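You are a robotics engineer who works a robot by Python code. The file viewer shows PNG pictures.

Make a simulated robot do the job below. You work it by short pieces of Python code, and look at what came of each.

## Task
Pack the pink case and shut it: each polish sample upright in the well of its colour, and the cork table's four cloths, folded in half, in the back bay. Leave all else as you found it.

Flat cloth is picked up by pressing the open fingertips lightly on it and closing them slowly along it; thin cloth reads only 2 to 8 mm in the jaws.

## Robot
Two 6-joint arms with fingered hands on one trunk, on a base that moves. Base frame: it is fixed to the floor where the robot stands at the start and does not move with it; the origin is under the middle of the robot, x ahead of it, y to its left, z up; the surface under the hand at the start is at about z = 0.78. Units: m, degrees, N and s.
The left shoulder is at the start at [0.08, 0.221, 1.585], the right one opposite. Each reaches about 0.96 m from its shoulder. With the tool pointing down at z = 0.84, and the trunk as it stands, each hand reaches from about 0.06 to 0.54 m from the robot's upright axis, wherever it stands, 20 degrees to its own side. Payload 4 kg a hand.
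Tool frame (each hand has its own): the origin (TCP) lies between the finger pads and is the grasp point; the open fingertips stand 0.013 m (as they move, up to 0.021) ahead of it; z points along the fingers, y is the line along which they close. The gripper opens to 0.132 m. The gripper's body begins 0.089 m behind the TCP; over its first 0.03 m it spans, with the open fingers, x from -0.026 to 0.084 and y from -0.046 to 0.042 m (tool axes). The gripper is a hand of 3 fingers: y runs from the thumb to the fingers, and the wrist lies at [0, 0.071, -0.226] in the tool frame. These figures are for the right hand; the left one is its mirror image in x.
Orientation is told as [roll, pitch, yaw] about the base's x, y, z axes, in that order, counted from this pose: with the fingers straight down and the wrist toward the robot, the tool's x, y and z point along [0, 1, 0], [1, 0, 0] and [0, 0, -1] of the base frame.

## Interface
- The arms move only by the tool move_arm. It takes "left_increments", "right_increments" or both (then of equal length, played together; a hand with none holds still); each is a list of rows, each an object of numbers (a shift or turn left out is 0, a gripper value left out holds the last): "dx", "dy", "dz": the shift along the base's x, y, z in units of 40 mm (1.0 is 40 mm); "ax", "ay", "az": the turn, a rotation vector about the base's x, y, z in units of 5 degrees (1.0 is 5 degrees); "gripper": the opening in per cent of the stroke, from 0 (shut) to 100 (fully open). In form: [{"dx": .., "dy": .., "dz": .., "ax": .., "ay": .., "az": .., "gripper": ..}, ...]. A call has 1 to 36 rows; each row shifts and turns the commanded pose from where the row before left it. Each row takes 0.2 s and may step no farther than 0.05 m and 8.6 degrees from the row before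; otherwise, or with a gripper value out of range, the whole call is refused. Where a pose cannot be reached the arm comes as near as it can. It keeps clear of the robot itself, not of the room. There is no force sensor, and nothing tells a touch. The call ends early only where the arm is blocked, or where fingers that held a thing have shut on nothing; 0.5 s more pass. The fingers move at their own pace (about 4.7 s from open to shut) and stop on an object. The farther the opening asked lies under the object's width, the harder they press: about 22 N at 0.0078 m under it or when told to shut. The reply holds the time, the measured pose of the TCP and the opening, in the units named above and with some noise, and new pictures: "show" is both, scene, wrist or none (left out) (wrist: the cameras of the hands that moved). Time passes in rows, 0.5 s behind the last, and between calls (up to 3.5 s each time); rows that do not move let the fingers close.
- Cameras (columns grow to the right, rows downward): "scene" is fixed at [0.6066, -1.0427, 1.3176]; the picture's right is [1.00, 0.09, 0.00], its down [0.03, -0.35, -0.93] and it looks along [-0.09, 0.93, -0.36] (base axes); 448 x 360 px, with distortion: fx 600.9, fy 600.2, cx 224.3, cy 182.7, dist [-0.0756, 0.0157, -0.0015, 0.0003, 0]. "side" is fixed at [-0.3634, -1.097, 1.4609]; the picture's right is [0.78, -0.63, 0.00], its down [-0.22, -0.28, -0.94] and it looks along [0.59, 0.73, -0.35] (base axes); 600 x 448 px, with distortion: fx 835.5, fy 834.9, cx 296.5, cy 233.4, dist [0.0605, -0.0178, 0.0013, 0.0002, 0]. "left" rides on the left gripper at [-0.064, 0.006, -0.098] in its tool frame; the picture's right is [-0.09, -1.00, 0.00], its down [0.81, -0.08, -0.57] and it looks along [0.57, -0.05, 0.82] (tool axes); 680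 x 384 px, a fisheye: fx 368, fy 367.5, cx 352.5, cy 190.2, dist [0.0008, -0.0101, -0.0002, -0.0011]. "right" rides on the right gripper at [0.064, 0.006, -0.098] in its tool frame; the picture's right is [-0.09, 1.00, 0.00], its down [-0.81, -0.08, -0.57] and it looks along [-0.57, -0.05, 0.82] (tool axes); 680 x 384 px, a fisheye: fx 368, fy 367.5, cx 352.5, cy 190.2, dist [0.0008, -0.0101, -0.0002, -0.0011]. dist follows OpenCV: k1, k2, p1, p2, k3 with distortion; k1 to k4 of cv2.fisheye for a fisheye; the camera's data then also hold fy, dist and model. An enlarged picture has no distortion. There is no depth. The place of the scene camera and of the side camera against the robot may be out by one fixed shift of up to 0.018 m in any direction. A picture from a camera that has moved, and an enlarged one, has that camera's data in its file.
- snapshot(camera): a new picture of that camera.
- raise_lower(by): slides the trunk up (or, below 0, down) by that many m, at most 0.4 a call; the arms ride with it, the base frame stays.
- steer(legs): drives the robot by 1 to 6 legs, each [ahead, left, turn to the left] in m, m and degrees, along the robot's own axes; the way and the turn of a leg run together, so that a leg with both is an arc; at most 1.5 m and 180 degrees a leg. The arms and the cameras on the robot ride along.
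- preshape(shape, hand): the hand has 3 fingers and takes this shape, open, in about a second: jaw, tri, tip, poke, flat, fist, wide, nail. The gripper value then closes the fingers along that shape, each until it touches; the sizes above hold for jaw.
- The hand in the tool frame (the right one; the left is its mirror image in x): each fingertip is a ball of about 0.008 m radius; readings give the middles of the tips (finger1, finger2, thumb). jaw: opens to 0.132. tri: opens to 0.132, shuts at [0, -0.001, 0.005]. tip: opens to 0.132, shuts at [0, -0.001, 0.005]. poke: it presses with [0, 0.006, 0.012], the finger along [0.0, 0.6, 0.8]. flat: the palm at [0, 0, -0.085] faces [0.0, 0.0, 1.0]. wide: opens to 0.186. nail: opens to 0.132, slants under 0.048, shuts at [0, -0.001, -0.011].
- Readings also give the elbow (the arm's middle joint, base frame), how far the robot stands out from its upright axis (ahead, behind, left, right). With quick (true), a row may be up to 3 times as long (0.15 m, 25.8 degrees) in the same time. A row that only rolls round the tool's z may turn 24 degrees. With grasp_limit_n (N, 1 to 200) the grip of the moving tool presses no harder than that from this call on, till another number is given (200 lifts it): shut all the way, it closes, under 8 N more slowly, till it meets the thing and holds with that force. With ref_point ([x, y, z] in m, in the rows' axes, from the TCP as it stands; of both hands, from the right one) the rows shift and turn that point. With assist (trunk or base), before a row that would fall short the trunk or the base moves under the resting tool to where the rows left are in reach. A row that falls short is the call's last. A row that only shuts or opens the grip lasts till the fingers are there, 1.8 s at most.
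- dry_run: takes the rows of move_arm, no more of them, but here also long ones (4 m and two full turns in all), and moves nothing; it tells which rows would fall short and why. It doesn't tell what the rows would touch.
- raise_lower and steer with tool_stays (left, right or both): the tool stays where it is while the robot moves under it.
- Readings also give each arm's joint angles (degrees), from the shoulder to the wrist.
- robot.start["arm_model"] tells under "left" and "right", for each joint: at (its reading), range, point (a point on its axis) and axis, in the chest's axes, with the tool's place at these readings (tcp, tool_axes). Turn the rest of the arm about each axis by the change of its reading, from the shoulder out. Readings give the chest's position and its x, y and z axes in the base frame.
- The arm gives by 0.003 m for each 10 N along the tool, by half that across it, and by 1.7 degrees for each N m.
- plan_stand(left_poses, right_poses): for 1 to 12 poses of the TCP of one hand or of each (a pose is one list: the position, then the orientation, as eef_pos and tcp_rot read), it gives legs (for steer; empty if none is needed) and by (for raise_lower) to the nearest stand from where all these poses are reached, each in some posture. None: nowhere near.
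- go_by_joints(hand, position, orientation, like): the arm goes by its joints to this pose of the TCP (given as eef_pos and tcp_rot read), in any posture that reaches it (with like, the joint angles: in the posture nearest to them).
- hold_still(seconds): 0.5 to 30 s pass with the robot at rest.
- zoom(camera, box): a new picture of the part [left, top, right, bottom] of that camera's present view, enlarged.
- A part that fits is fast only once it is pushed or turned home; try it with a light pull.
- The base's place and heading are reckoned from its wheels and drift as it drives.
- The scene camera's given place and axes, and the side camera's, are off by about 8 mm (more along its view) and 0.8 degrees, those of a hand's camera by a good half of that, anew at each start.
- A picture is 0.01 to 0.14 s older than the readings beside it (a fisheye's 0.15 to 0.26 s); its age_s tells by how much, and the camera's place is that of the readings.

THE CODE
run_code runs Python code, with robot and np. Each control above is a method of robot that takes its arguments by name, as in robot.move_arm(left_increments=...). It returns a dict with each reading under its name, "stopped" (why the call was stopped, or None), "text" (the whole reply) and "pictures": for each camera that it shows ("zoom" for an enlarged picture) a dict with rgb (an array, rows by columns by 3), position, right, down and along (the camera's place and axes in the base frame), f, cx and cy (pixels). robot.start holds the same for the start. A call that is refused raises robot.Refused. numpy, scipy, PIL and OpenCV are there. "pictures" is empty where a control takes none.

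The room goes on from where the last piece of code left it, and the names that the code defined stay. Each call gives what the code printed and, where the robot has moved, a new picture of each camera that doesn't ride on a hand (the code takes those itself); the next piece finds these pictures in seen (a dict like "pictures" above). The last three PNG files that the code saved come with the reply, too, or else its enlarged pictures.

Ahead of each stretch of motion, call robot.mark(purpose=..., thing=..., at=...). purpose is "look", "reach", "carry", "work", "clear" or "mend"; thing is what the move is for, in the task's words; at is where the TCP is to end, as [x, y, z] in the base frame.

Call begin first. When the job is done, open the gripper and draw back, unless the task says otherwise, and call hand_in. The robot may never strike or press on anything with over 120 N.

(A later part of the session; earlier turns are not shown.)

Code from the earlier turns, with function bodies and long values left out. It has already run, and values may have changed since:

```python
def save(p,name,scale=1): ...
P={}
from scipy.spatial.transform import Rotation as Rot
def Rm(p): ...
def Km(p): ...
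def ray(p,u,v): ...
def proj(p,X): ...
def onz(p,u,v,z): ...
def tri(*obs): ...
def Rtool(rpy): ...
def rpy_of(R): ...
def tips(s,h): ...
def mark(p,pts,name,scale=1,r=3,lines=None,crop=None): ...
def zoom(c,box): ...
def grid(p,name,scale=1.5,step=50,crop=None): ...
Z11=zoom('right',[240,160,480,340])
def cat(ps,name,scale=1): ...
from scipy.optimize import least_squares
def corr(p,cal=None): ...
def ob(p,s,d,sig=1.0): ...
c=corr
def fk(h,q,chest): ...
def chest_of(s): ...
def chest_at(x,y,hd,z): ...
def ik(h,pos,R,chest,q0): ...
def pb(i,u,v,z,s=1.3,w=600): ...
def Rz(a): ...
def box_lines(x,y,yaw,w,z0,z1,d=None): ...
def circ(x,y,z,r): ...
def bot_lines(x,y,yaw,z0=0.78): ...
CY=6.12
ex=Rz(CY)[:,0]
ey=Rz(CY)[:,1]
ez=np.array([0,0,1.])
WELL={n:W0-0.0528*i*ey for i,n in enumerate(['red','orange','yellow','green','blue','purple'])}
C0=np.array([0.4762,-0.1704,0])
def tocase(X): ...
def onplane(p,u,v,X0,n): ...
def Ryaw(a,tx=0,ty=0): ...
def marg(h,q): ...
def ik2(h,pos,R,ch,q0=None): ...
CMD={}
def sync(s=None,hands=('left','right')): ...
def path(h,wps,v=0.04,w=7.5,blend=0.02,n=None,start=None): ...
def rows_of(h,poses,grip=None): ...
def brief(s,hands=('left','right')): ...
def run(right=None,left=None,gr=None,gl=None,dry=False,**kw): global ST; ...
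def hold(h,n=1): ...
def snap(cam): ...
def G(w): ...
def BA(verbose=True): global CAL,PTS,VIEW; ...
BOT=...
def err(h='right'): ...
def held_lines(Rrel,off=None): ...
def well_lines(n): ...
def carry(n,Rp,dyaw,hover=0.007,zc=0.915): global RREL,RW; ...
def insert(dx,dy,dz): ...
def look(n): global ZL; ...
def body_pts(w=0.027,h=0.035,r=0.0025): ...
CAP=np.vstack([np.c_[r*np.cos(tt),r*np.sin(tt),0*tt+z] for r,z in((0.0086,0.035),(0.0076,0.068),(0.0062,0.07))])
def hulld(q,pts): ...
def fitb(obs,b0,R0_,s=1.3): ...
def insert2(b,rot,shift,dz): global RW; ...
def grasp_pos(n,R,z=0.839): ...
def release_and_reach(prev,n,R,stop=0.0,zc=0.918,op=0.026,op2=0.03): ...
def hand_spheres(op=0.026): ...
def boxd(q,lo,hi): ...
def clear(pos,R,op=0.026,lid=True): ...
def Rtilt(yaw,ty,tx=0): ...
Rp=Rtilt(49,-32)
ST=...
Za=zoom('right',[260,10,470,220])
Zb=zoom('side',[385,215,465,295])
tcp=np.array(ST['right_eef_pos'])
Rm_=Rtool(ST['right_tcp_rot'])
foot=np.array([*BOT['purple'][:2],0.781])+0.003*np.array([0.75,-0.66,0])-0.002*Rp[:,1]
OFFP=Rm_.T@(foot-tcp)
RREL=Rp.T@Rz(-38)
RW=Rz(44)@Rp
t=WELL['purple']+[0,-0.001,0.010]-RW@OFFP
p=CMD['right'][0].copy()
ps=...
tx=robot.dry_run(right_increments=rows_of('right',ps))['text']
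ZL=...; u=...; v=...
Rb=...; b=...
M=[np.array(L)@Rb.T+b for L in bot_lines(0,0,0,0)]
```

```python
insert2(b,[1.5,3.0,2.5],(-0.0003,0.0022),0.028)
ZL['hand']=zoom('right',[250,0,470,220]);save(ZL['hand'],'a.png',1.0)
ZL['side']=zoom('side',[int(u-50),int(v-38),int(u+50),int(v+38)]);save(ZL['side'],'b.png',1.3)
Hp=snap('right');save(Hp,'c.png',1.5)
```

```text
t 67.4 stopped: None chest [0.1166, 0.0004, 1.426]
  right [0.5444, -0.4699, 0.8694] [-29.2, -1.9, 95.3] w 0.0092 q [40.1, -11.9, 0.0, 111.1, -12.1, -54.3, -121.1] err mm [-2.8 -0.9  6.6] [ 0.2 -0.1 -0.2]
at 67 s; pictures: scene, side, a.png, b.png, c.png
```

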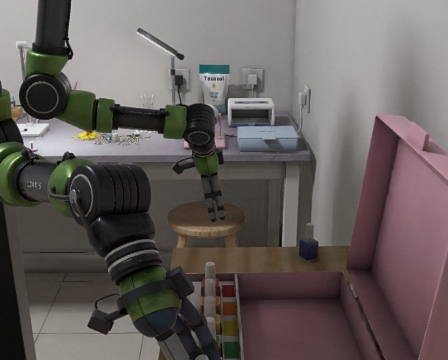

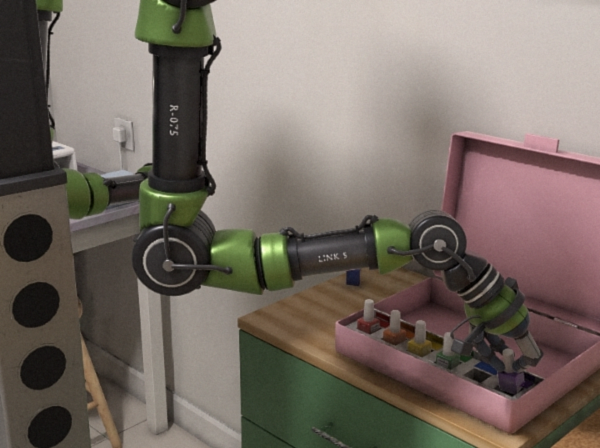

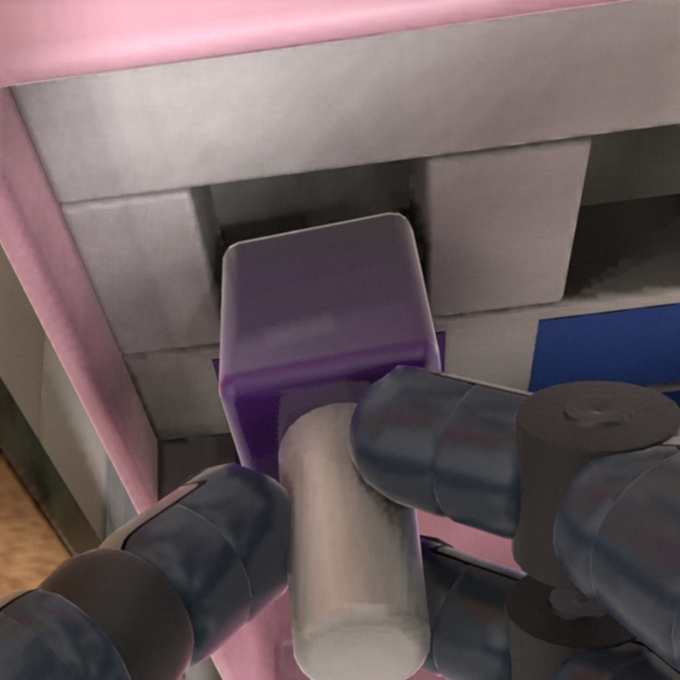

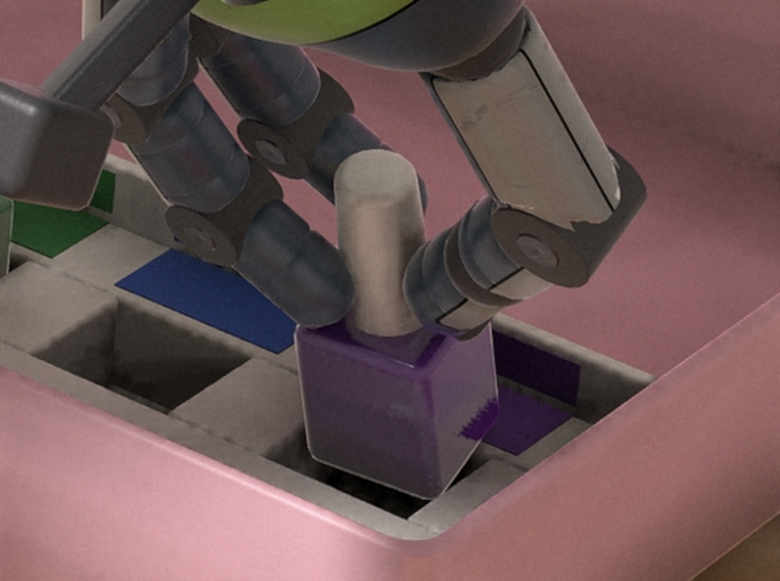

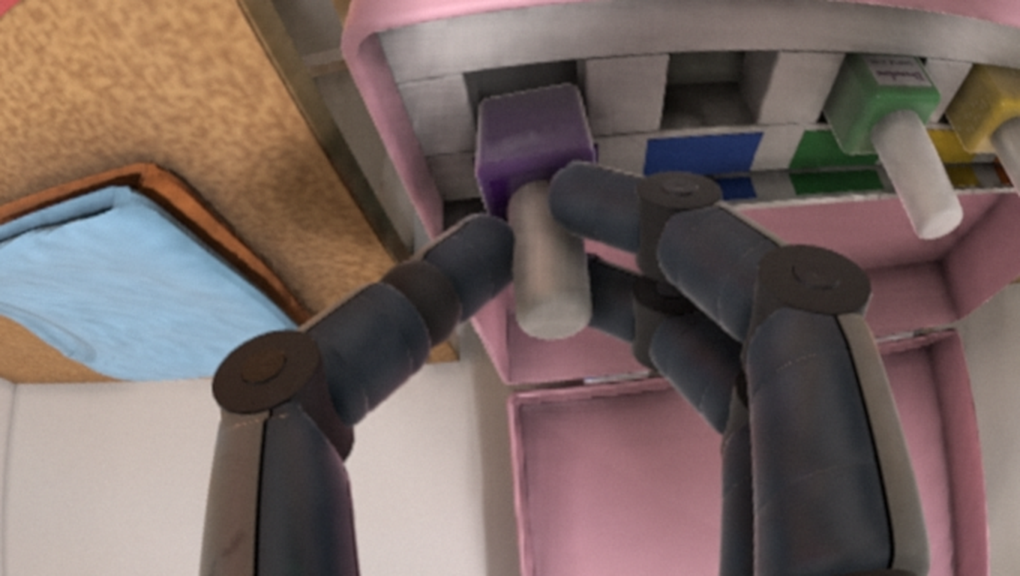

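```python
p=CMD['right'][0].copy()
robot.mark(purpose='mend',thing='purple polish sample',at=[float(x) for x in p+[-0.008,0,0.02]])
run([(p+[0,0,0.008],RW),(p+[-0.003,0,0.015],RW),(p+[-0.008,0,0.020],RW)])
def look2():
    global ZL
    L=well_lines('purple');ZL={}
    ZL['hand']=zoom('right',[250,20,470,240]);mark(c(ZL['hand']),None,'a.png',1.3,lines=L)
    ZL['side']=zoom('side',[int(u-45),int(v-34),int(u+45),int(v+34)]);mark(c(ZL['side']),None,'b.png',1.3,lines=L)
look2()
```

```text
t 68.5 stopped: None chest [0.119, -0.001, 1.4258]
  right [0.5395, -0.4698, 0.8829] [-29.1, -2.0, 95.3] w 0.0089 q [40.8, -12.6, 0.0, 114.1, -11.2, -56.5, -122.5] err mm [ 0.3 -0.8  0.1] [ 0.3  0.  -0.2]
at 68 s; pictures: scene, side, a.png, b.png
```

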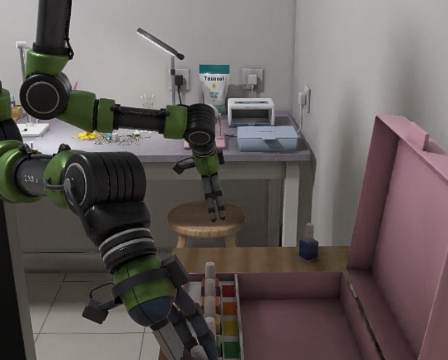

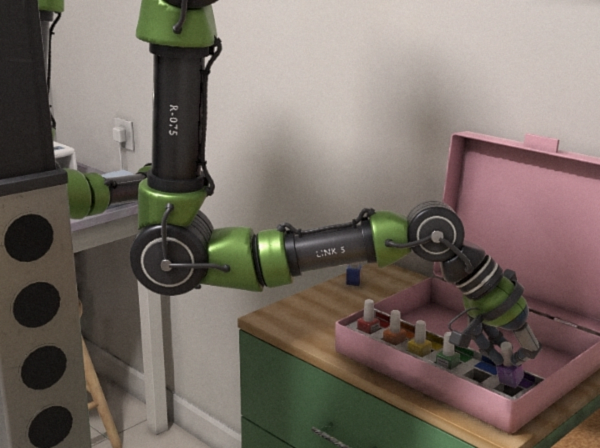

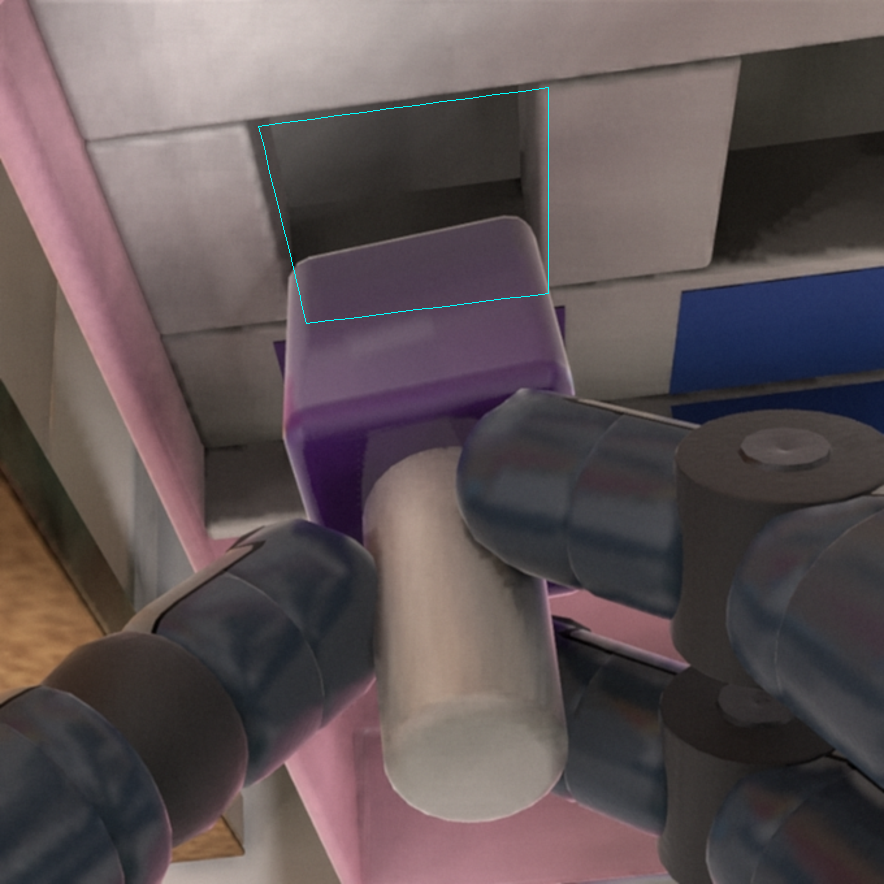

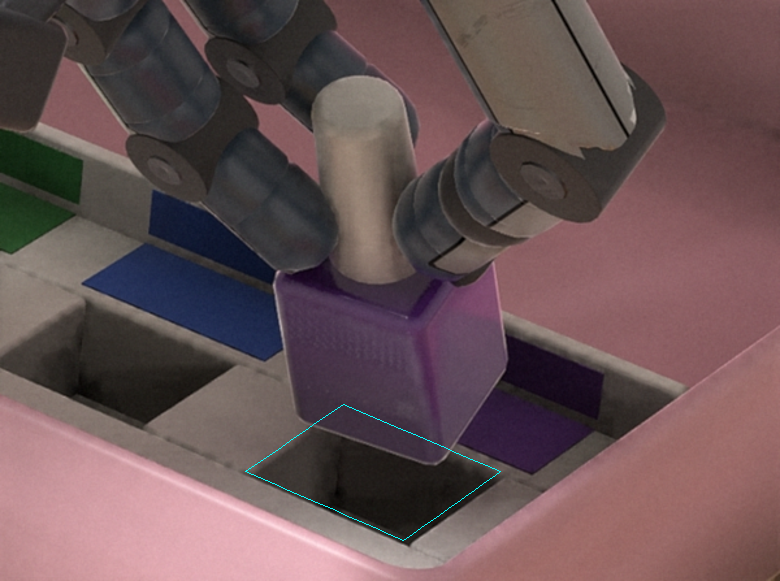

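```python
def fitb(obs,b0,R0_,s=1.3):
    Tn=tips(ST,'right')
    def res(x):
        Rb=Rot.from_rotvec(x[3:6]).as_matrix()@R0_;r=[]
        for k,part,pts in obs:
            M=(body_pts(0.0266+x[9],0.035+x[10]) if part=='b' else CAP*[1+x[11],1+x[11],1])@Rb.T+b0+x[:3]+(x[6:9] if k=='hand' else 0)
            r+=list(hulld((proj(c(ZL[k]),M)+.5)*s,pts)/(3 if k=='hand' else 1.5))
        q=(Tn-b0-x[:3])@Rb;rr=np.hypot(q[:,0],q[:,1])-0.0145
        return np.r_[r,rr/0.0007,x[6:9]/0.001,x[3:6]/0.5,x[:3]/0.02,x[9:11]/0.0006,x[11]/0.05]
    o=least_squares(res,np.zeros(12),x_scale=[.001]*3+[.02]*3+[.001]*5+[.02])
    print('rms',np.sqrt(np.mean(o.fun**2)).round(2),'bias',o.x[6:11]*1000,o.x[11],'sd',np.sqrt(np.diag(np.linalg.inv(o.jac.T@o.jac)))[:6]*[1000,1000,1000,57,57,57])
    return b0+o.x[:3],Rot.from_rotvec(o.x[3:6]).as_matrix()@R0_
b,Rb=fitb([('side','b',[(277,290),(295,405),(498,280),(506,345),(320,428),(420,462),(455,446),(495,385)]),('side','c',[(313,125),(405,100),(331,250),(413,160),(355,75)]),
 ('hand','b',[(325,253),(490,218),(288,300),(285,410),(540,250),(570,375),(305,505)]),('hand','c',[(472,821),(567,740),(383,760),(365,520)])],WELL['purple']+[0.005,0,0.012],Rot.from_euler('y',-18,degrees=True).as_matrix()@Rz(CY))
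print((b-WELL['purple'])@Rz(CY)*1000,np.degrees(Rot.from_matrix(Rb@Rz(CY).T).as_rotvec()))
M=[np.array(L)@Rb.T+b for L in bot_lines(0,0,0,0)]
mark(c(ZL['hand']),None,'a.png',1.0,lines=M);mark(c(ZL['side']),None,'b.png',1.0,lines=M)
print((tips(ST,'right')-b)@Rb)
```

```text
rms 0.67 bias [ 0.5056 -0.0748 -0.7655  1.1607  0.1359] -0.01953029940821209 sd [0.5159 0.3744 0.381  0.2558 0.2839 0.7644]
[ 7.3558 -0.1989 12.0849] [  0.6727 -20.2619   4.3922]
[[-0.0108  0.0094  0.0454]
 [ 0.013   0.0057  0.0503]
 [-0.0012 -0.0144  0.0473]]
at 68 s; pictures: a.png, b.png
```

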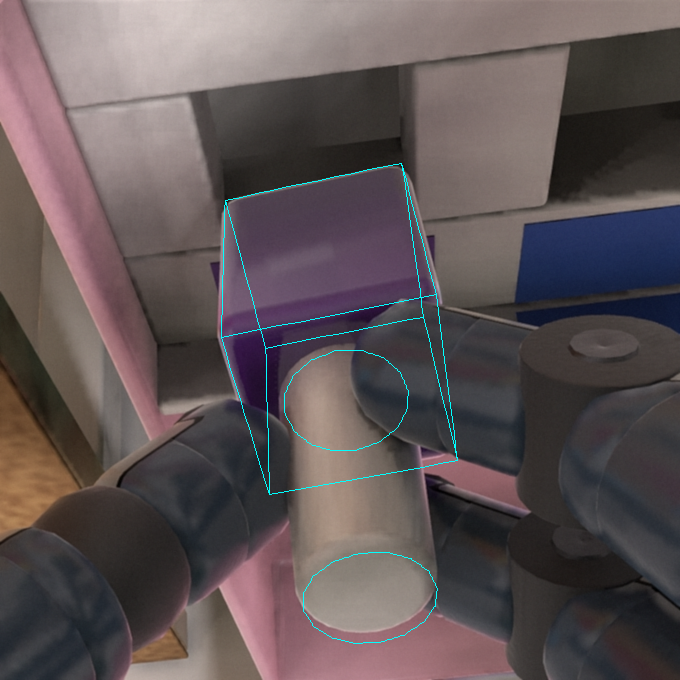

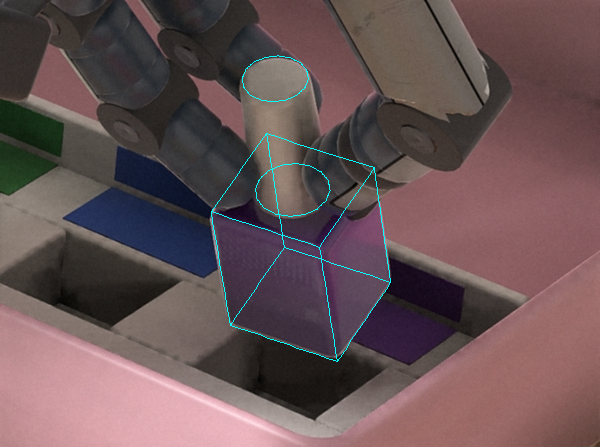

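```python
Q=Rot.from_matrix(Rz(CY)@Rb.T);tcp=np.array(ST['right_eef_pos']);p0,R0c=CMD['right']
goal=WELL['purple']-0.0005*ex-0.0008*ey+[0,0,0.004]
ps=[]
for s_,s2 in ((0.2,0.15),(0.5,0.4),(0.8,0.7),(1,0.92),(1,1)):
    Qs=Rot.from_rotvec(Q.as_rotvec()*s_).as_matrix();f=b+(goal-b)*np.array([s_,s_,s2])
    ps.append((p0+(f+Qs@(tcp-b)-tcp),Qs@R0c))
run(ps);RW=CMD['right'][1]
look2()
```

```text
t 70.0 stopped: None chest [0.1192, -0.0011, 1.4258]
  right [0.5489, -0.47, 0.8784] [-8.6, -2.2, 90.2] w 0.0089 q [30.5, -1.7, 0.0, 107.2, -28.5, -79.0, -118.6] err mm [-0.1 -0.9  0.3] [ 0.1  0.2 -0.1]
at 70 s; pictures: scene, side, a.png, b.png
```

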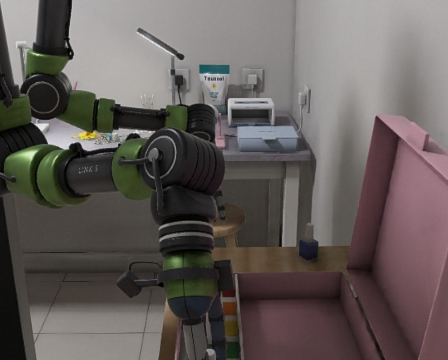

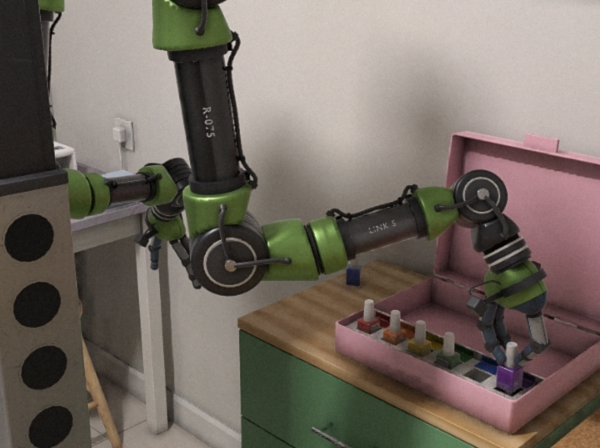

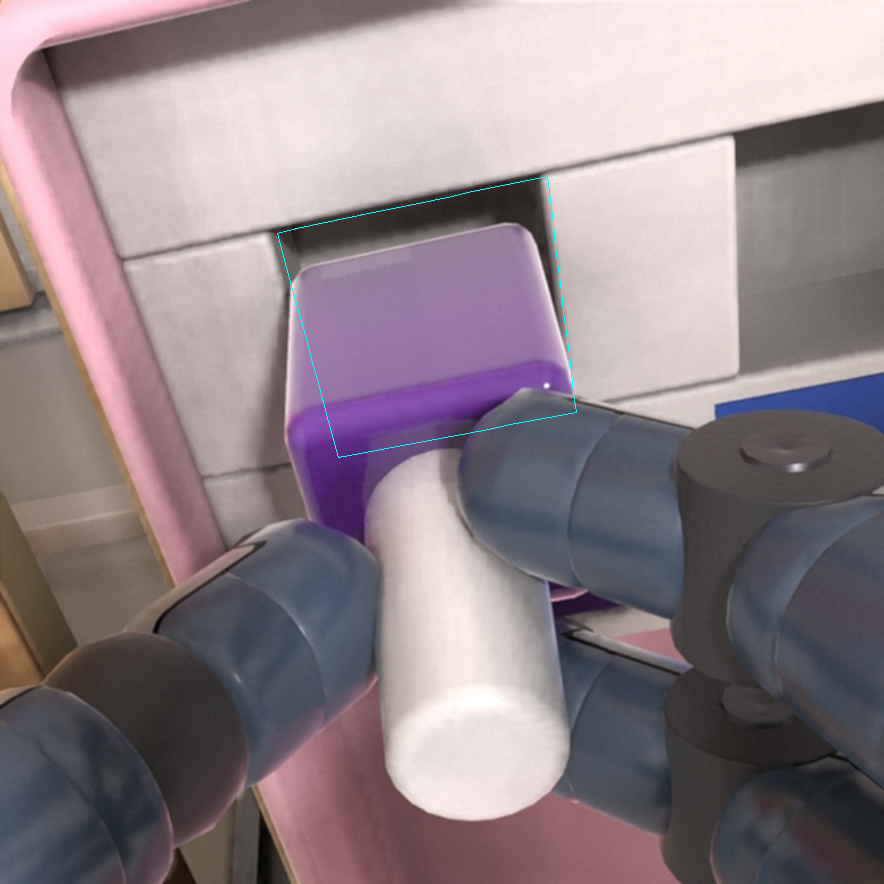

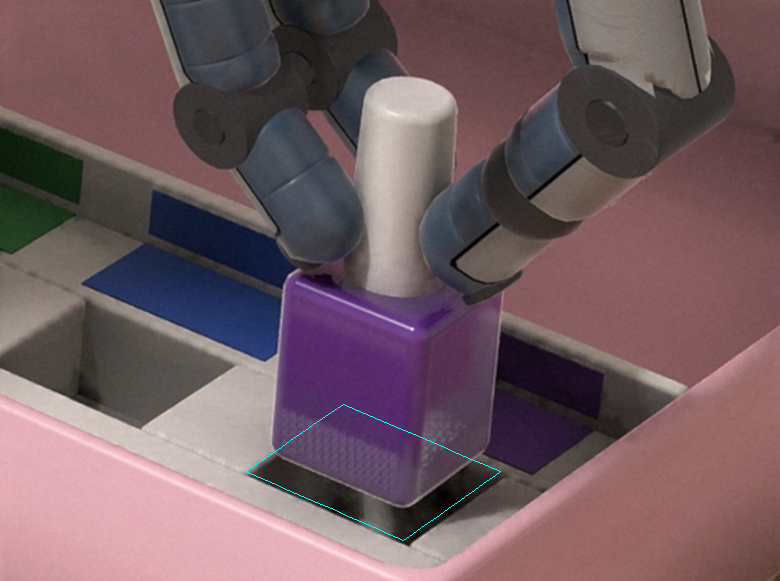

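```python
robot.mark(purpose='carry',thing='purple polish sample',at=[0.5485,-0.4696,0.857])
insert(-0.0006,0.0005,0.0213)
look2()
```

```text
t 71.4 stopped: None chest [0.1194, -0.0011, 1.4258]
  right [0.5487, -0.4694, 0.8571] [-8.6, -2.2, 90.2] w 0.0089 q [30.5, -2.2, 0.0, 104.1, -28.9, -76.0, -116.8] err mm [ 0.3 -0.7  0.3] [ 0.1  0.2 -0.1]
at 71 s; pictures: scene, side, a.png, b.png
```

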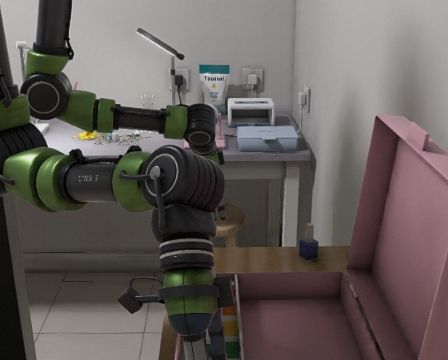

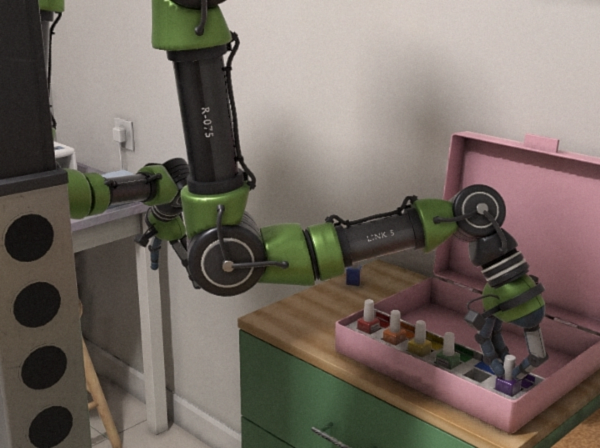

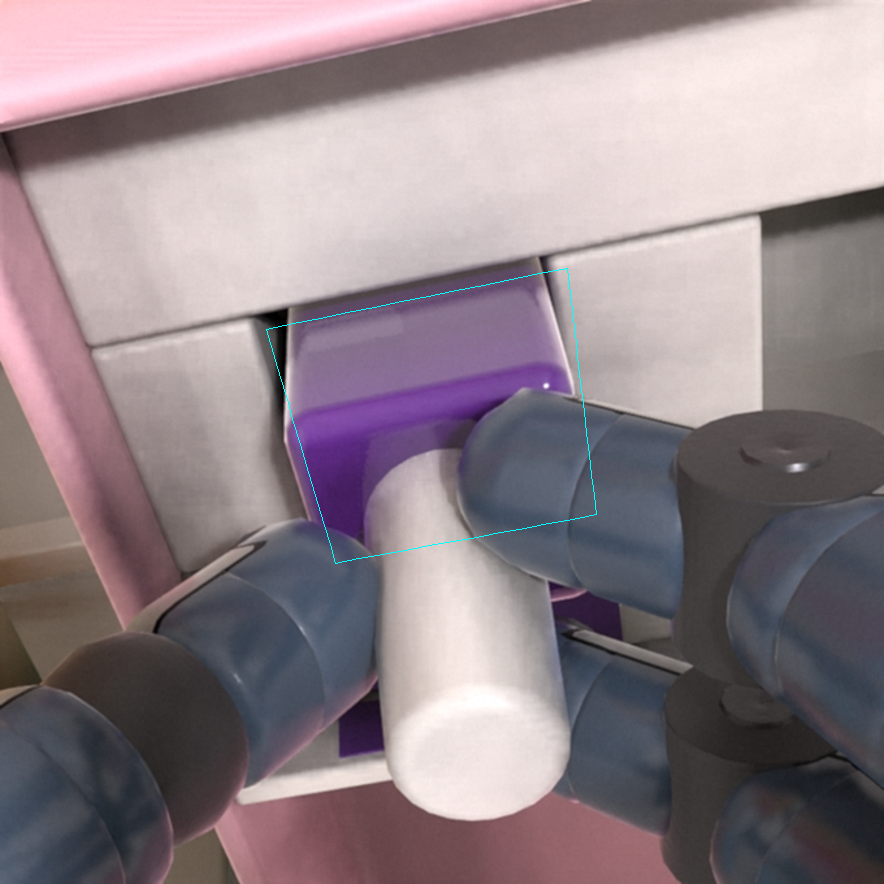

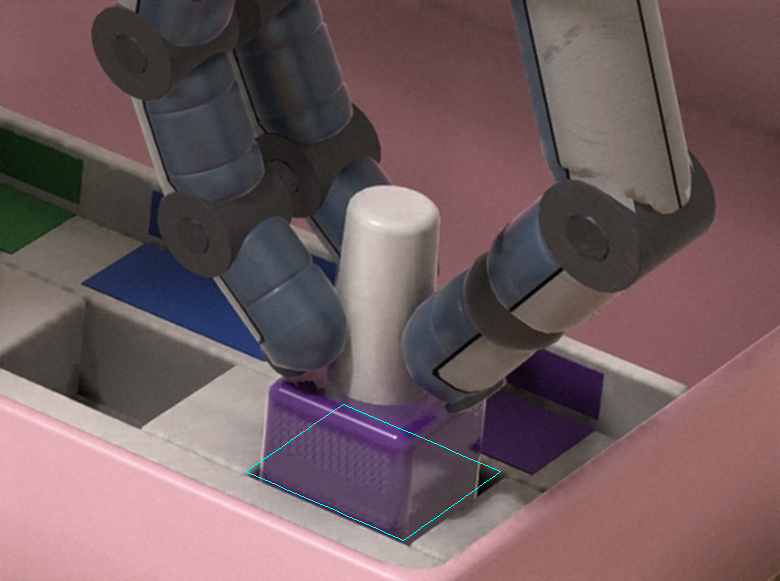

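```python
Rp=Ryaw(163)
print([ik2('right',WELL['blue']+[0,0,dz],Ryaw(134),chest_of(ST),ST['right_joint angles']) for dz in(0.04,0.13)])
release_and_reach('purple','blue',Rp,zc=0.92)
Za=zoom('right',[260,30,460,230]);mark(c(Za),None,'a.png',1.0,lines=bot_lines(*BOT['blue']))
Zb=zoom('side',[335,285,555,420]);save(Zb,'b.png',1.5)
```

```text
[(array([  25.1,   -7.3,    0. ,  110. ,  -14.7,  -65.4, -157.5]), 0.0), (array([  25.1,   -3.8,    0. ,  122. ,  -13.5,  -80.5, -161.4]), 0.0)]
t 72.6 stopped: None chest [0.1193, -0.0011, 1.4258]
  right [0.5488, -0.4695, 0.8574] [-8.7, -2.2, 90.2] w 0.0255 q [30.5, -2.2, 0.0, 104.2, -28.8, -76.0, -116.9] err mm [ 0.4 -0.8  0.6] [ 0.1  0.1 -0.1]
t 77.2 stopped: None chest [0.1201, 0.0004, 1.4258]
  right [0.6935, 0.0155, 0.839] [-0.1, -0.4, 162.9] w 0.0296 q [-30.9, 18.5, 0.0, 75.2, -30.7, -67.7, -126.8] err mm [0.1 0.6 0.3] [ 0.2  0.4 -0.1]
off grasp mm [-0.2034  1.3157  0.    ]
at 77 s; pictures: scene, side, a.png, b.png
```

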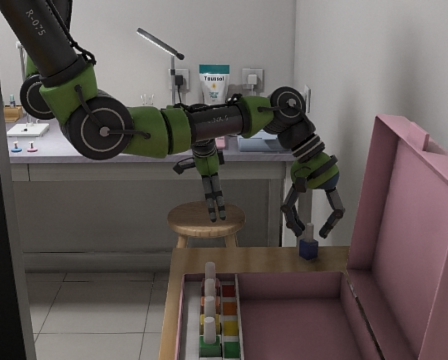

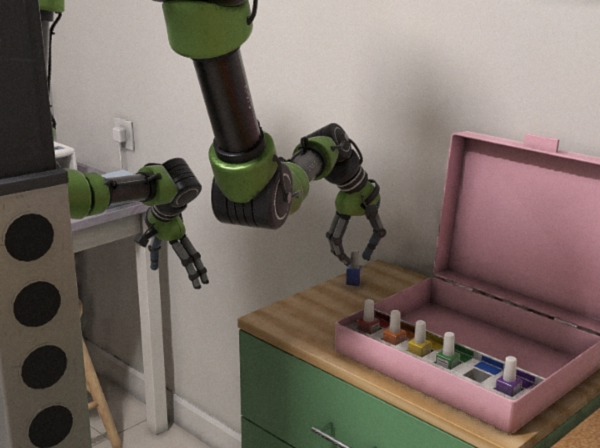

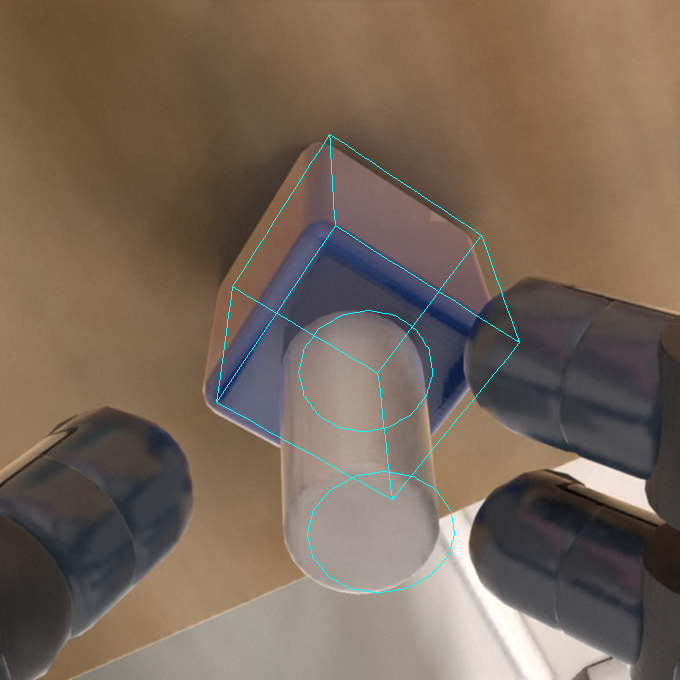

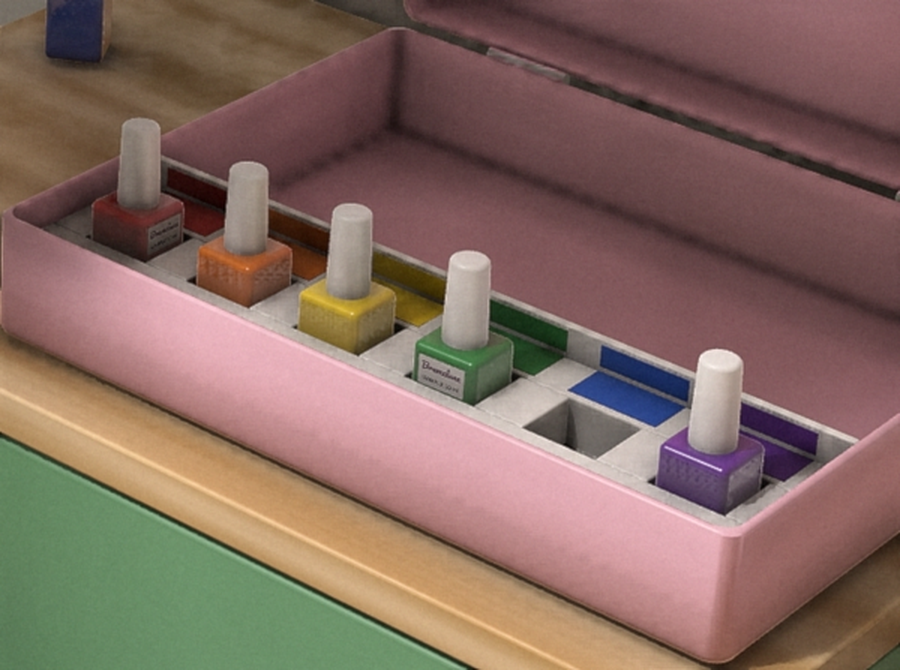

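```python
run(hold('right'),gr={0:0},grasp_limit_n=10)
OFF=np.array([-0.0005,0.002,0.058])
carry('blue',Rp,CY-35,hover=0.005,zc=0.95)
ZL={};L=held_lines(RREL)[:1]+well_lines('blue');u,v=proj(c(P['side']),WELL['blue']+[0,0,0.03])[0]
ZL['hand']=zoom('right',[260,30,460,230]);mark(c(ZL['hand']),None,'a.png',1.3,lines=L)
ZL['side']=zoom('side',[int(u-45),int(v-34),int(u+45),int(v+34)]);mark(c(ZL['side']),None,'b.png',1.3,lines=L)
```

```text
t 78.6 stopped: None chest [0.1201, 0.0004, 1.4258]
  right [0.6935, 0.0146, 0.8382] [-0.1, -0.5, 162.9] w 0.007 q [-30.8, 18.4, 0.0, 75.1, -30.6, -67.6, -126.8] err mm [ 0.1 -0.3 -0.5] [ 0.2  0.4 -0.1]
t 83.7 stopped: None chest [0.1193, -0.001, 1.4258]
  right [0.5456, -0.4149, 0.8858] [0.0, -0.2, 134.2] w 0.0063 q [25.7, -6.9, 0.0, 113.9, -13.6, -69.4, -159.4] err mm [-0.1 -0.3 -0.1] [0.1 0.1 0.1]
at 84 s; pictures: scene, side, a.png, b.png
```

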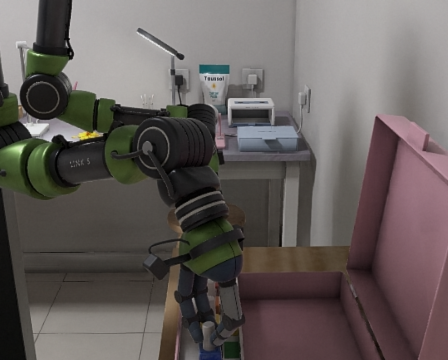

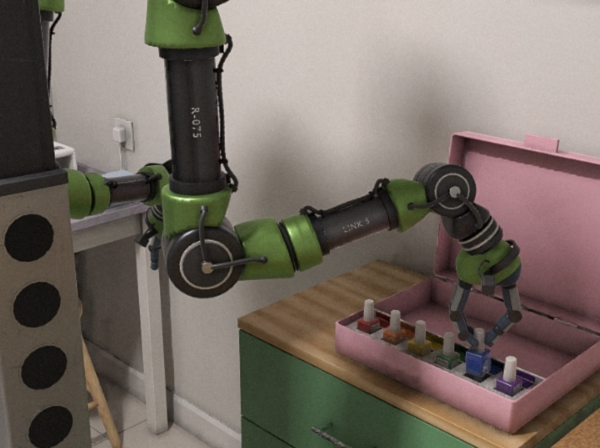

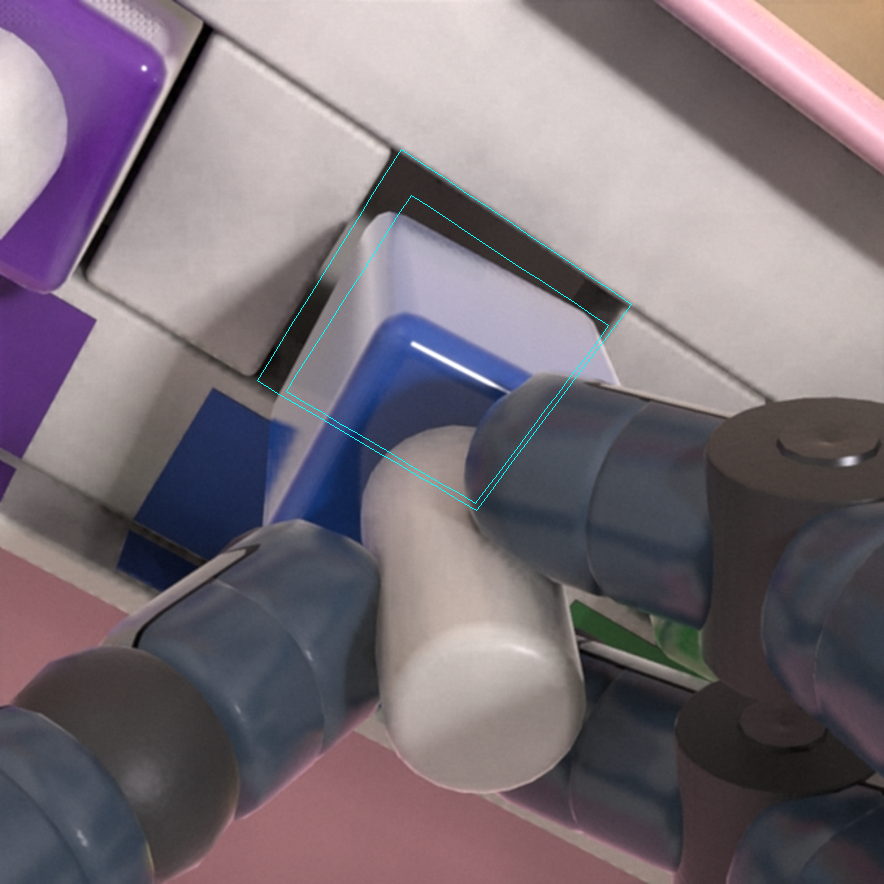

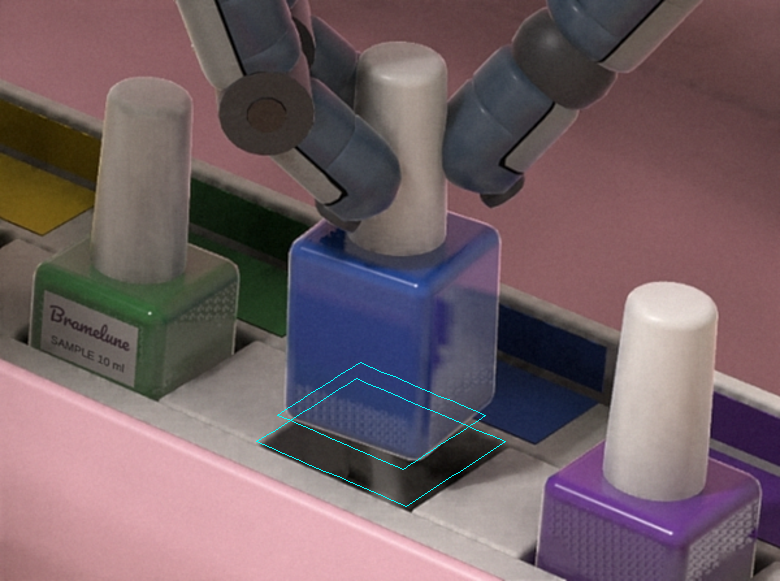

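```python
b,Rb=fitb([('side','b',[(288,270),(286,400),(500,250),(495,390),(320,430),(400,457),(440,447),(480,413),(305,232),(475,219)]),('side','c',[(357,70),(447,70),(446,230),(402,42)]),
 ('hand','b',[(420,224),(570,303),(355,245),(280,400),(266,500),(608,358)]),('hand','c',[(478,793),(585,700),(380,690),(362,510)])],WELL['blue']+[0,0,0.006],Rz(CY))
print((b-WELL['blue'])@Rz(CY)*1000,np.degrees(Rot.from_matrix(Rb@Rz(CY).T).as_rotvec()))
print('well from hand cam',[(onz(c(ZL['hand']),u_/1.3,v_/1.3,0.8224)-WELL['blue'])@Rz(CY)*1000 for u_,v_ in [(396,149),(634,305),(254,380)]])
print('well from side cam',[(onz(c(ZL['side']),u_/1.3,v_/1.3,0.8224)-WELL['blue'])@Rz(CY)*1000 for u_,v_ in [(258,445),(410,513),(507,443)]])
```

```text
rms 0.6 bias [ 0.9901  0.2827 -0.3223  1.2753  1.049 ] -0.008567267154272914 sd [0.4438 0.3527 0.3131 0.2879 0.3267 0.7154]
[ 0.1403 -1.0278  6.1544] [-1.8065 -1.9852  4.7935]
well from hand cam [array([-15.2223, -15.8714,   0.    ]), array([-15.5593,  15.9315,   0.    ]), array([ 15.6435, -15.7274,   0.    ])]
well from side cam [array([-16.355 ,  14.5471,   0.    ]), array([-16.8766, -17.2078,   0.    ]), array([ 15.2787, -16.1415,   0.    ])]
at 84 s; pictures: none, as the robot has not moved
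```

```python
insert2(b,[1.6,1.9,-4.2],(-0.0009,0.0004),0.0232)
ZL['hand']=zoom('right',[260,30,460,230]);save(ZL['hand'],'a.png',1.0)
ZL['side']=zoom('side',[int(u-45),int(v-34),int(u+45),int(v+34)]);save(ZL['side'],'b.png',1.3)
Hb=snap('right');save(Hb,'c.png',1.5)
```

```text
t 85.1 stopped: None chest [0.1195, -0.001, 1.4258]
  right [0.5464, -0.4162, 0.8631] [0.3, -2.8, 130.0] w 0.0063 q [25.5, -5.5, 0.0, 109.1, -15.7, -69.7, -154.7] err mm [-0.2 -0.2  0.5] [0.3 0.2 0.1]
at 85 s; pictures: scene, side, a.png, b.png, c.png
```

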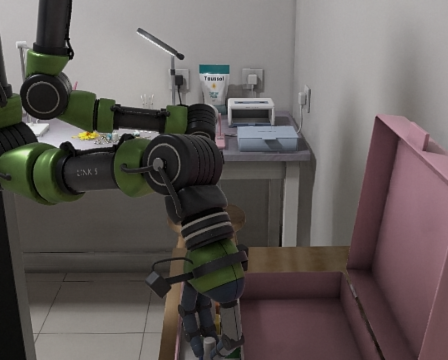

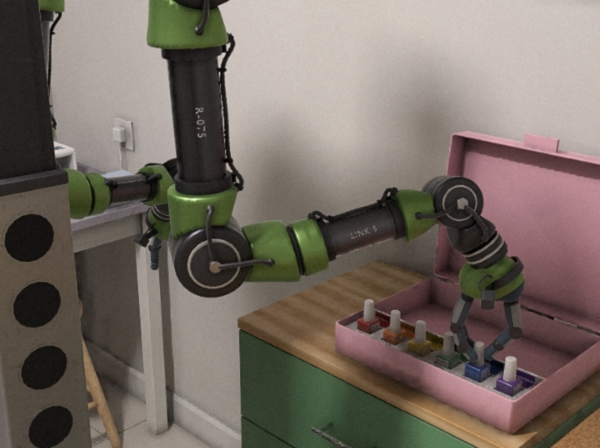

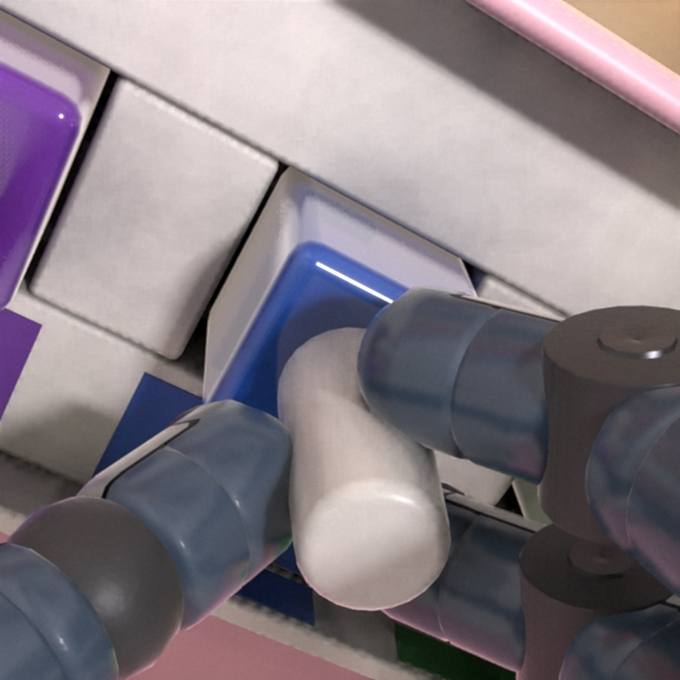

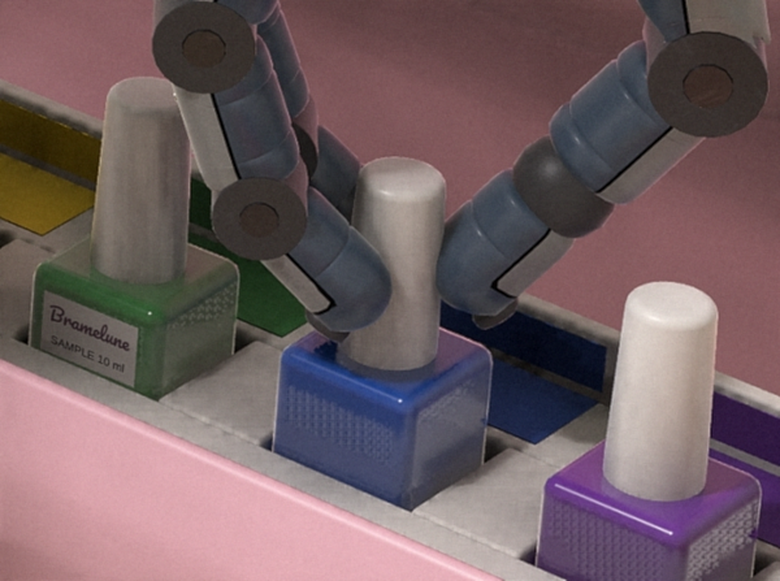

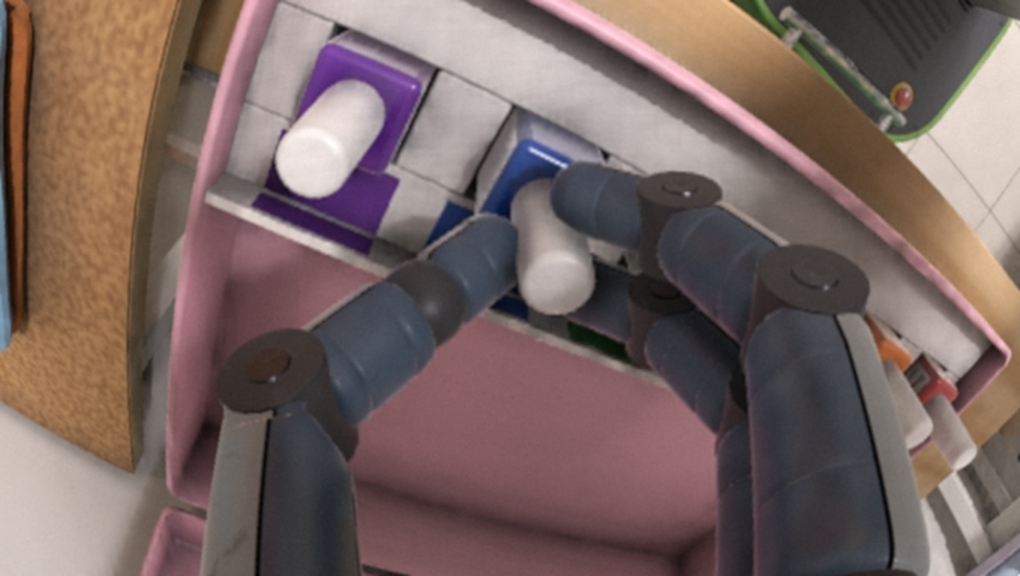

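```python
print('table corner',tri((c(Hb),133/1.5,471/1.5),(c(Hp),457/1.5,360/1.5)))
print('brown corner',tri((c(Hb),28/1.5,5/1.5),(c(Hp),152/1.5,164/1.5),(c(Z11),865/2,1130/2)))
for z in (0.72,0.75,0.78):
    print(z,'edge',[onz(c(P['right']),u/1.5,v/1.5,z) for u,v in [(0,455),(140,465),(300,467),(440,461)]],'red',[onz(c(P['right']),u/1.5,v/1.5,z) for u,v in [(473,493),(300,498)]],'yellow',onz(c(P['right']),96/1.5,487/1.5,z))
    print('   blue',[onz(c(P['right']),u/1.5,v/1.5,z) for u,v in [(582,525),(790,490)]],'side',onz(c(P['side']),560,447,z),onz(c(P['side']),599,414,z))
Zb=zoom('side',[500,373,600,448]);save(Zb,'a.png',1.3)
```

```text
table corner (array([ 0.8854, -0.5203,  0.7771]), [0.0012, 0.0012])
brown corner (array([ 0.5956, -0.6272,  0.7827]), [0.0009, 0.0006, 0.0013])
0.72 edge [array([-0.44  , -0.7263,  0.72  ]), array([ 0.0201, -0.676 ,  0.72  ]), array([ 0.2869, -0.6511,  0.72  ]), array([ 0.4495, -0.6372,  0.72  ])] red [array([ 0.4731, -0.697 ,  0.72  ]), array([ 0.2592, -0.7154,  0.72  ])] yellow [-0.15   -0.7569  0.72  ]
   blue [array([ 0.5881, -0.7774,  0.72  ]), array([ 0.8389, -0.7542,  0.72  ])] side [ 0.6199 -0.5182  0.72  ] [ 0.7446 -0.5043  0.72  ]
0.75 edge [array([-0.3468, -0.6781,  0.75  ]), array([ 0.0712, -0.6324,  0.75  ]), array([ 0.3136, -0.6098,  0.75  ]), array([ 0.4613, -0.5971,  0.75  ])] red [array([ 0.4828, -0.6515,  0.75  ]), array([ 0.2884, -0.6682,  0.75  ])] yellow [-0.0834 -0.7059  0.75  ]
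   blue [array([ 0.5872, -0.7246,  0.75  ]), array([ 0.8151, -0.7034,  0.75  ])] side [ 0.5809 -0.5413  0.75  ] [ 0.7006 -0.528   0.75  ]
0.78 edge [array([-0.2537, -0.6299,  0.78  ]), array([ 0.1223, -0.5889,  0.78  ]), array([ 0.3403, -0.5685,  0.78  ]), array([ 0.4731, -0.5571,  0.78  ])] red [array([ 0.4924, -0.606 ,  0.78  ]), array([ 0.3176, -0.621 ,  0.78  ])] yellow [-0.0168 -0.6549  0.78  ]
   blue [array([ 0.5864, -0.6717,  0.78  ]), array([ 0.7914, -0.6527,  0.78  ])] side [ 0.5418 -0.5643  0.78  ] [ 0.6566 -0.5516  0.78  ]
at 85 s; pictures: a.png
```

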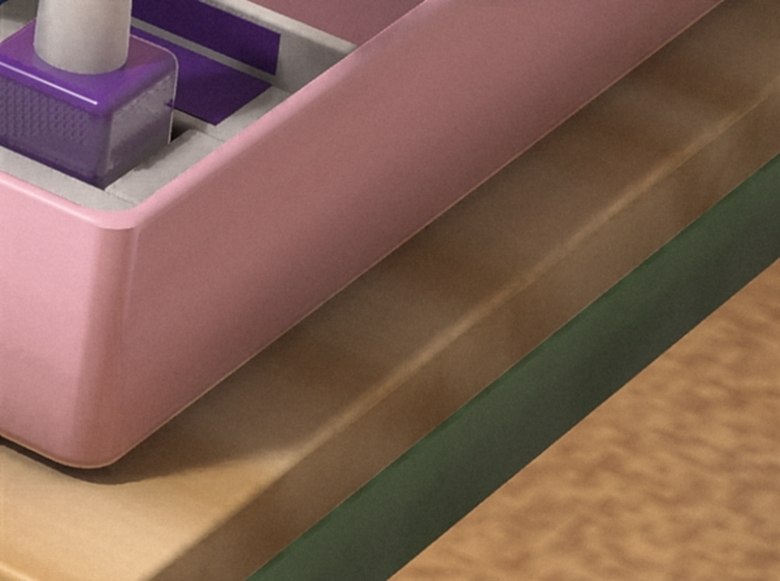

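```python
def base_of(s=None):
    s=s or ST;cp,cR=chest_of(s);hd=np.degrees(np.arctan2(cR[1,0],cR[0,0]));return np.array([cp[0],cp[1],hd])
def leg_to(a,b):
    """constant-twist leg from pose a to b (x,y,heading)"""
    th=np.radians(b[2]-a[2]);d=Rz(-a[2])[:2,:2]@(np.array(b[:2])-a[:2])
    V=np.eye(2) if abs(th)<1e-6 else np.array([[np.sin(th),-(1-np.cos(th))],[1-np.cos(th),np.sin(th)]])/th
    v=np.linalg.solve(V,d);return [float(v[0]),float(v[1]),float(b[2]-a[2])]
def sim_leg(a,l,n=12):
    out=[]
    for s_ in np.linspace(0,1,n+1)[1:]:
        th=np.radians(l[2])*s_;V=np.eye(2) if abs(th)<1e-6 else np.array([[np.sin(th),-(1-np.cos(th))],[1-np.cos(th),np.sin(th)]])/th
        out.append(np.r_[a[:2]+Rz(a[2])[:2,:2]@V@np.array(l[:2])*s_,a[2]+l[2]*s_])
    return out
FOOT=np.array([[sx*x,sy*y,0] for x,y in[(0.27,0),(0.268,0.1),(0.255,0.16),(0.235,0.2),(0.2,0.228),(0.14,0.238),(0,0.24)] for sx in(1,-1) for sy in(1,-1)])
def base_clear(a):
    X=tocase(FOOT@Rz(a[2]).T+[a[0],a[1],0]);d=boxd(X[:,:2],np.array([-0.065,-0.36]),np.array([0.4,0.21])).min();return round(float(d),3),round(float(X[:,1].min()+0.384),3)
def fromcase(x,y,z=0): return C0+x*ex+y*ey+z*ez
a=base_of();A1=np.r_[fromcase(-0.40,0.12)[:2],-35];A2=np.r_[fromcase(-0.36,-0.045)[:2],CY-90]
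legs=[leg_to(a,A1),leg_to(A1,A2)];print(a,A1,A2,legs)
print([base_clear(q) for q in [a]+sim_leg(a,legs[0],6)+sim_leg(A1,legs[1],6)])
print([base_clear(q) for q in sim_leg(a,leg_to(a,A2),10)])
p=CMD['right'][0].copy()
pr=path('right',[([p[0],p[1],0.93],RW),([0.54,-0.15,1.04],Ryaw(172))],v=0.03,blend=0.02)
pl=path('left',[([0.50,0.27,0.96],Ryaw(-135)),([0.54,0.15,1.04],Ryaw(-172))],n=len(pr))
run(pr,pl,dry=True)
ch=chest_at(0,0,0,1.38)
for pos,tilt in [([0.46,-0.1,0.79],0),([0.46,-0.1,0.98],0),([0.75,-0.1,0.79],0),([0.55,-0.1,0.92],0),([0.6,-0.1,0.82],-30)]:
    print(pos,ik2('right',pos,Ryaw(176,0,tilt),ch,[-10,0,0,90,-10,-50,-160]))
```

```text
[ 0.1195 -0.001   0.0115] [  0.0657  -0.0937 -35.    ] [  0.123   -0.2535 -83.88  ] [[-0.023818347387588767, -0.106261910875149, -35.011459155749826], [0.17193143842144532, -0.03283812325739029, -48.879999999999995]]
[(0.003, 0.339), (0.014, 0.309), (0.001, 0.279), (-0.001, 0.253), (0.005, 0.231), (0.014, 0.214), (0.026, 0.199), (0.014, 0.171), (0.006, 0.148), (0.007, 0.127), (0.017, 0.107), (0.036, 0.088), (0.055, 0.069)]
[(-0.005, 0.296), (-0.04, 0.254), (-0.063, 0.217), (-0.074, 0.184), (-0.071, 0.152), (-0.061, 0.127), (-0.043, 0.108), (-0.016, 0.092), (0.02, 0.079), (0.055, 0.069)]
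13 every row is in reach
left fingertips at the last pose, as now bent (base frame): [[0.465, 0.152, 1.035], [0.468, 0.128, 1.035], [0.614, 0.161, 1.036]]
right fingertips at the last pose, as now bent (base frame): [[0.526, -0.16, 1.035], [0.531, -0.136, 1.035], [0.55, -0.151, 1.037]]
[0.46, -0.1, 0.79] (array([ -21.8,   -6.7,    0. ,  104.9,  -18.3,  -62.5, -150.9]), 0.0)
[0.46, -0.1, 0.98] (array([ -21.8,    2.8,    0. ,  128.5,  -16.2,  -94.2, -160.9]), 0.0)
[0.75, -0.1, 0.79] (array([ -11.8,   47.9,    0. ,   23.9,  -18. ,  -34.3, -152.8]), 0.0)
[0.55, -0.1, 0.92] (array([ -17.3,   10.1,    0. ,  107.8,  -13.6,  -80.3, -161. ]), 0.0)
[0.6, -0.1, 0.82] (array([ -19.7,   -1.4,    0. ,   93.5,  -43.6,  -31.4, -130.6]), 0.0)
at 85 s; pictures: scene, side
```

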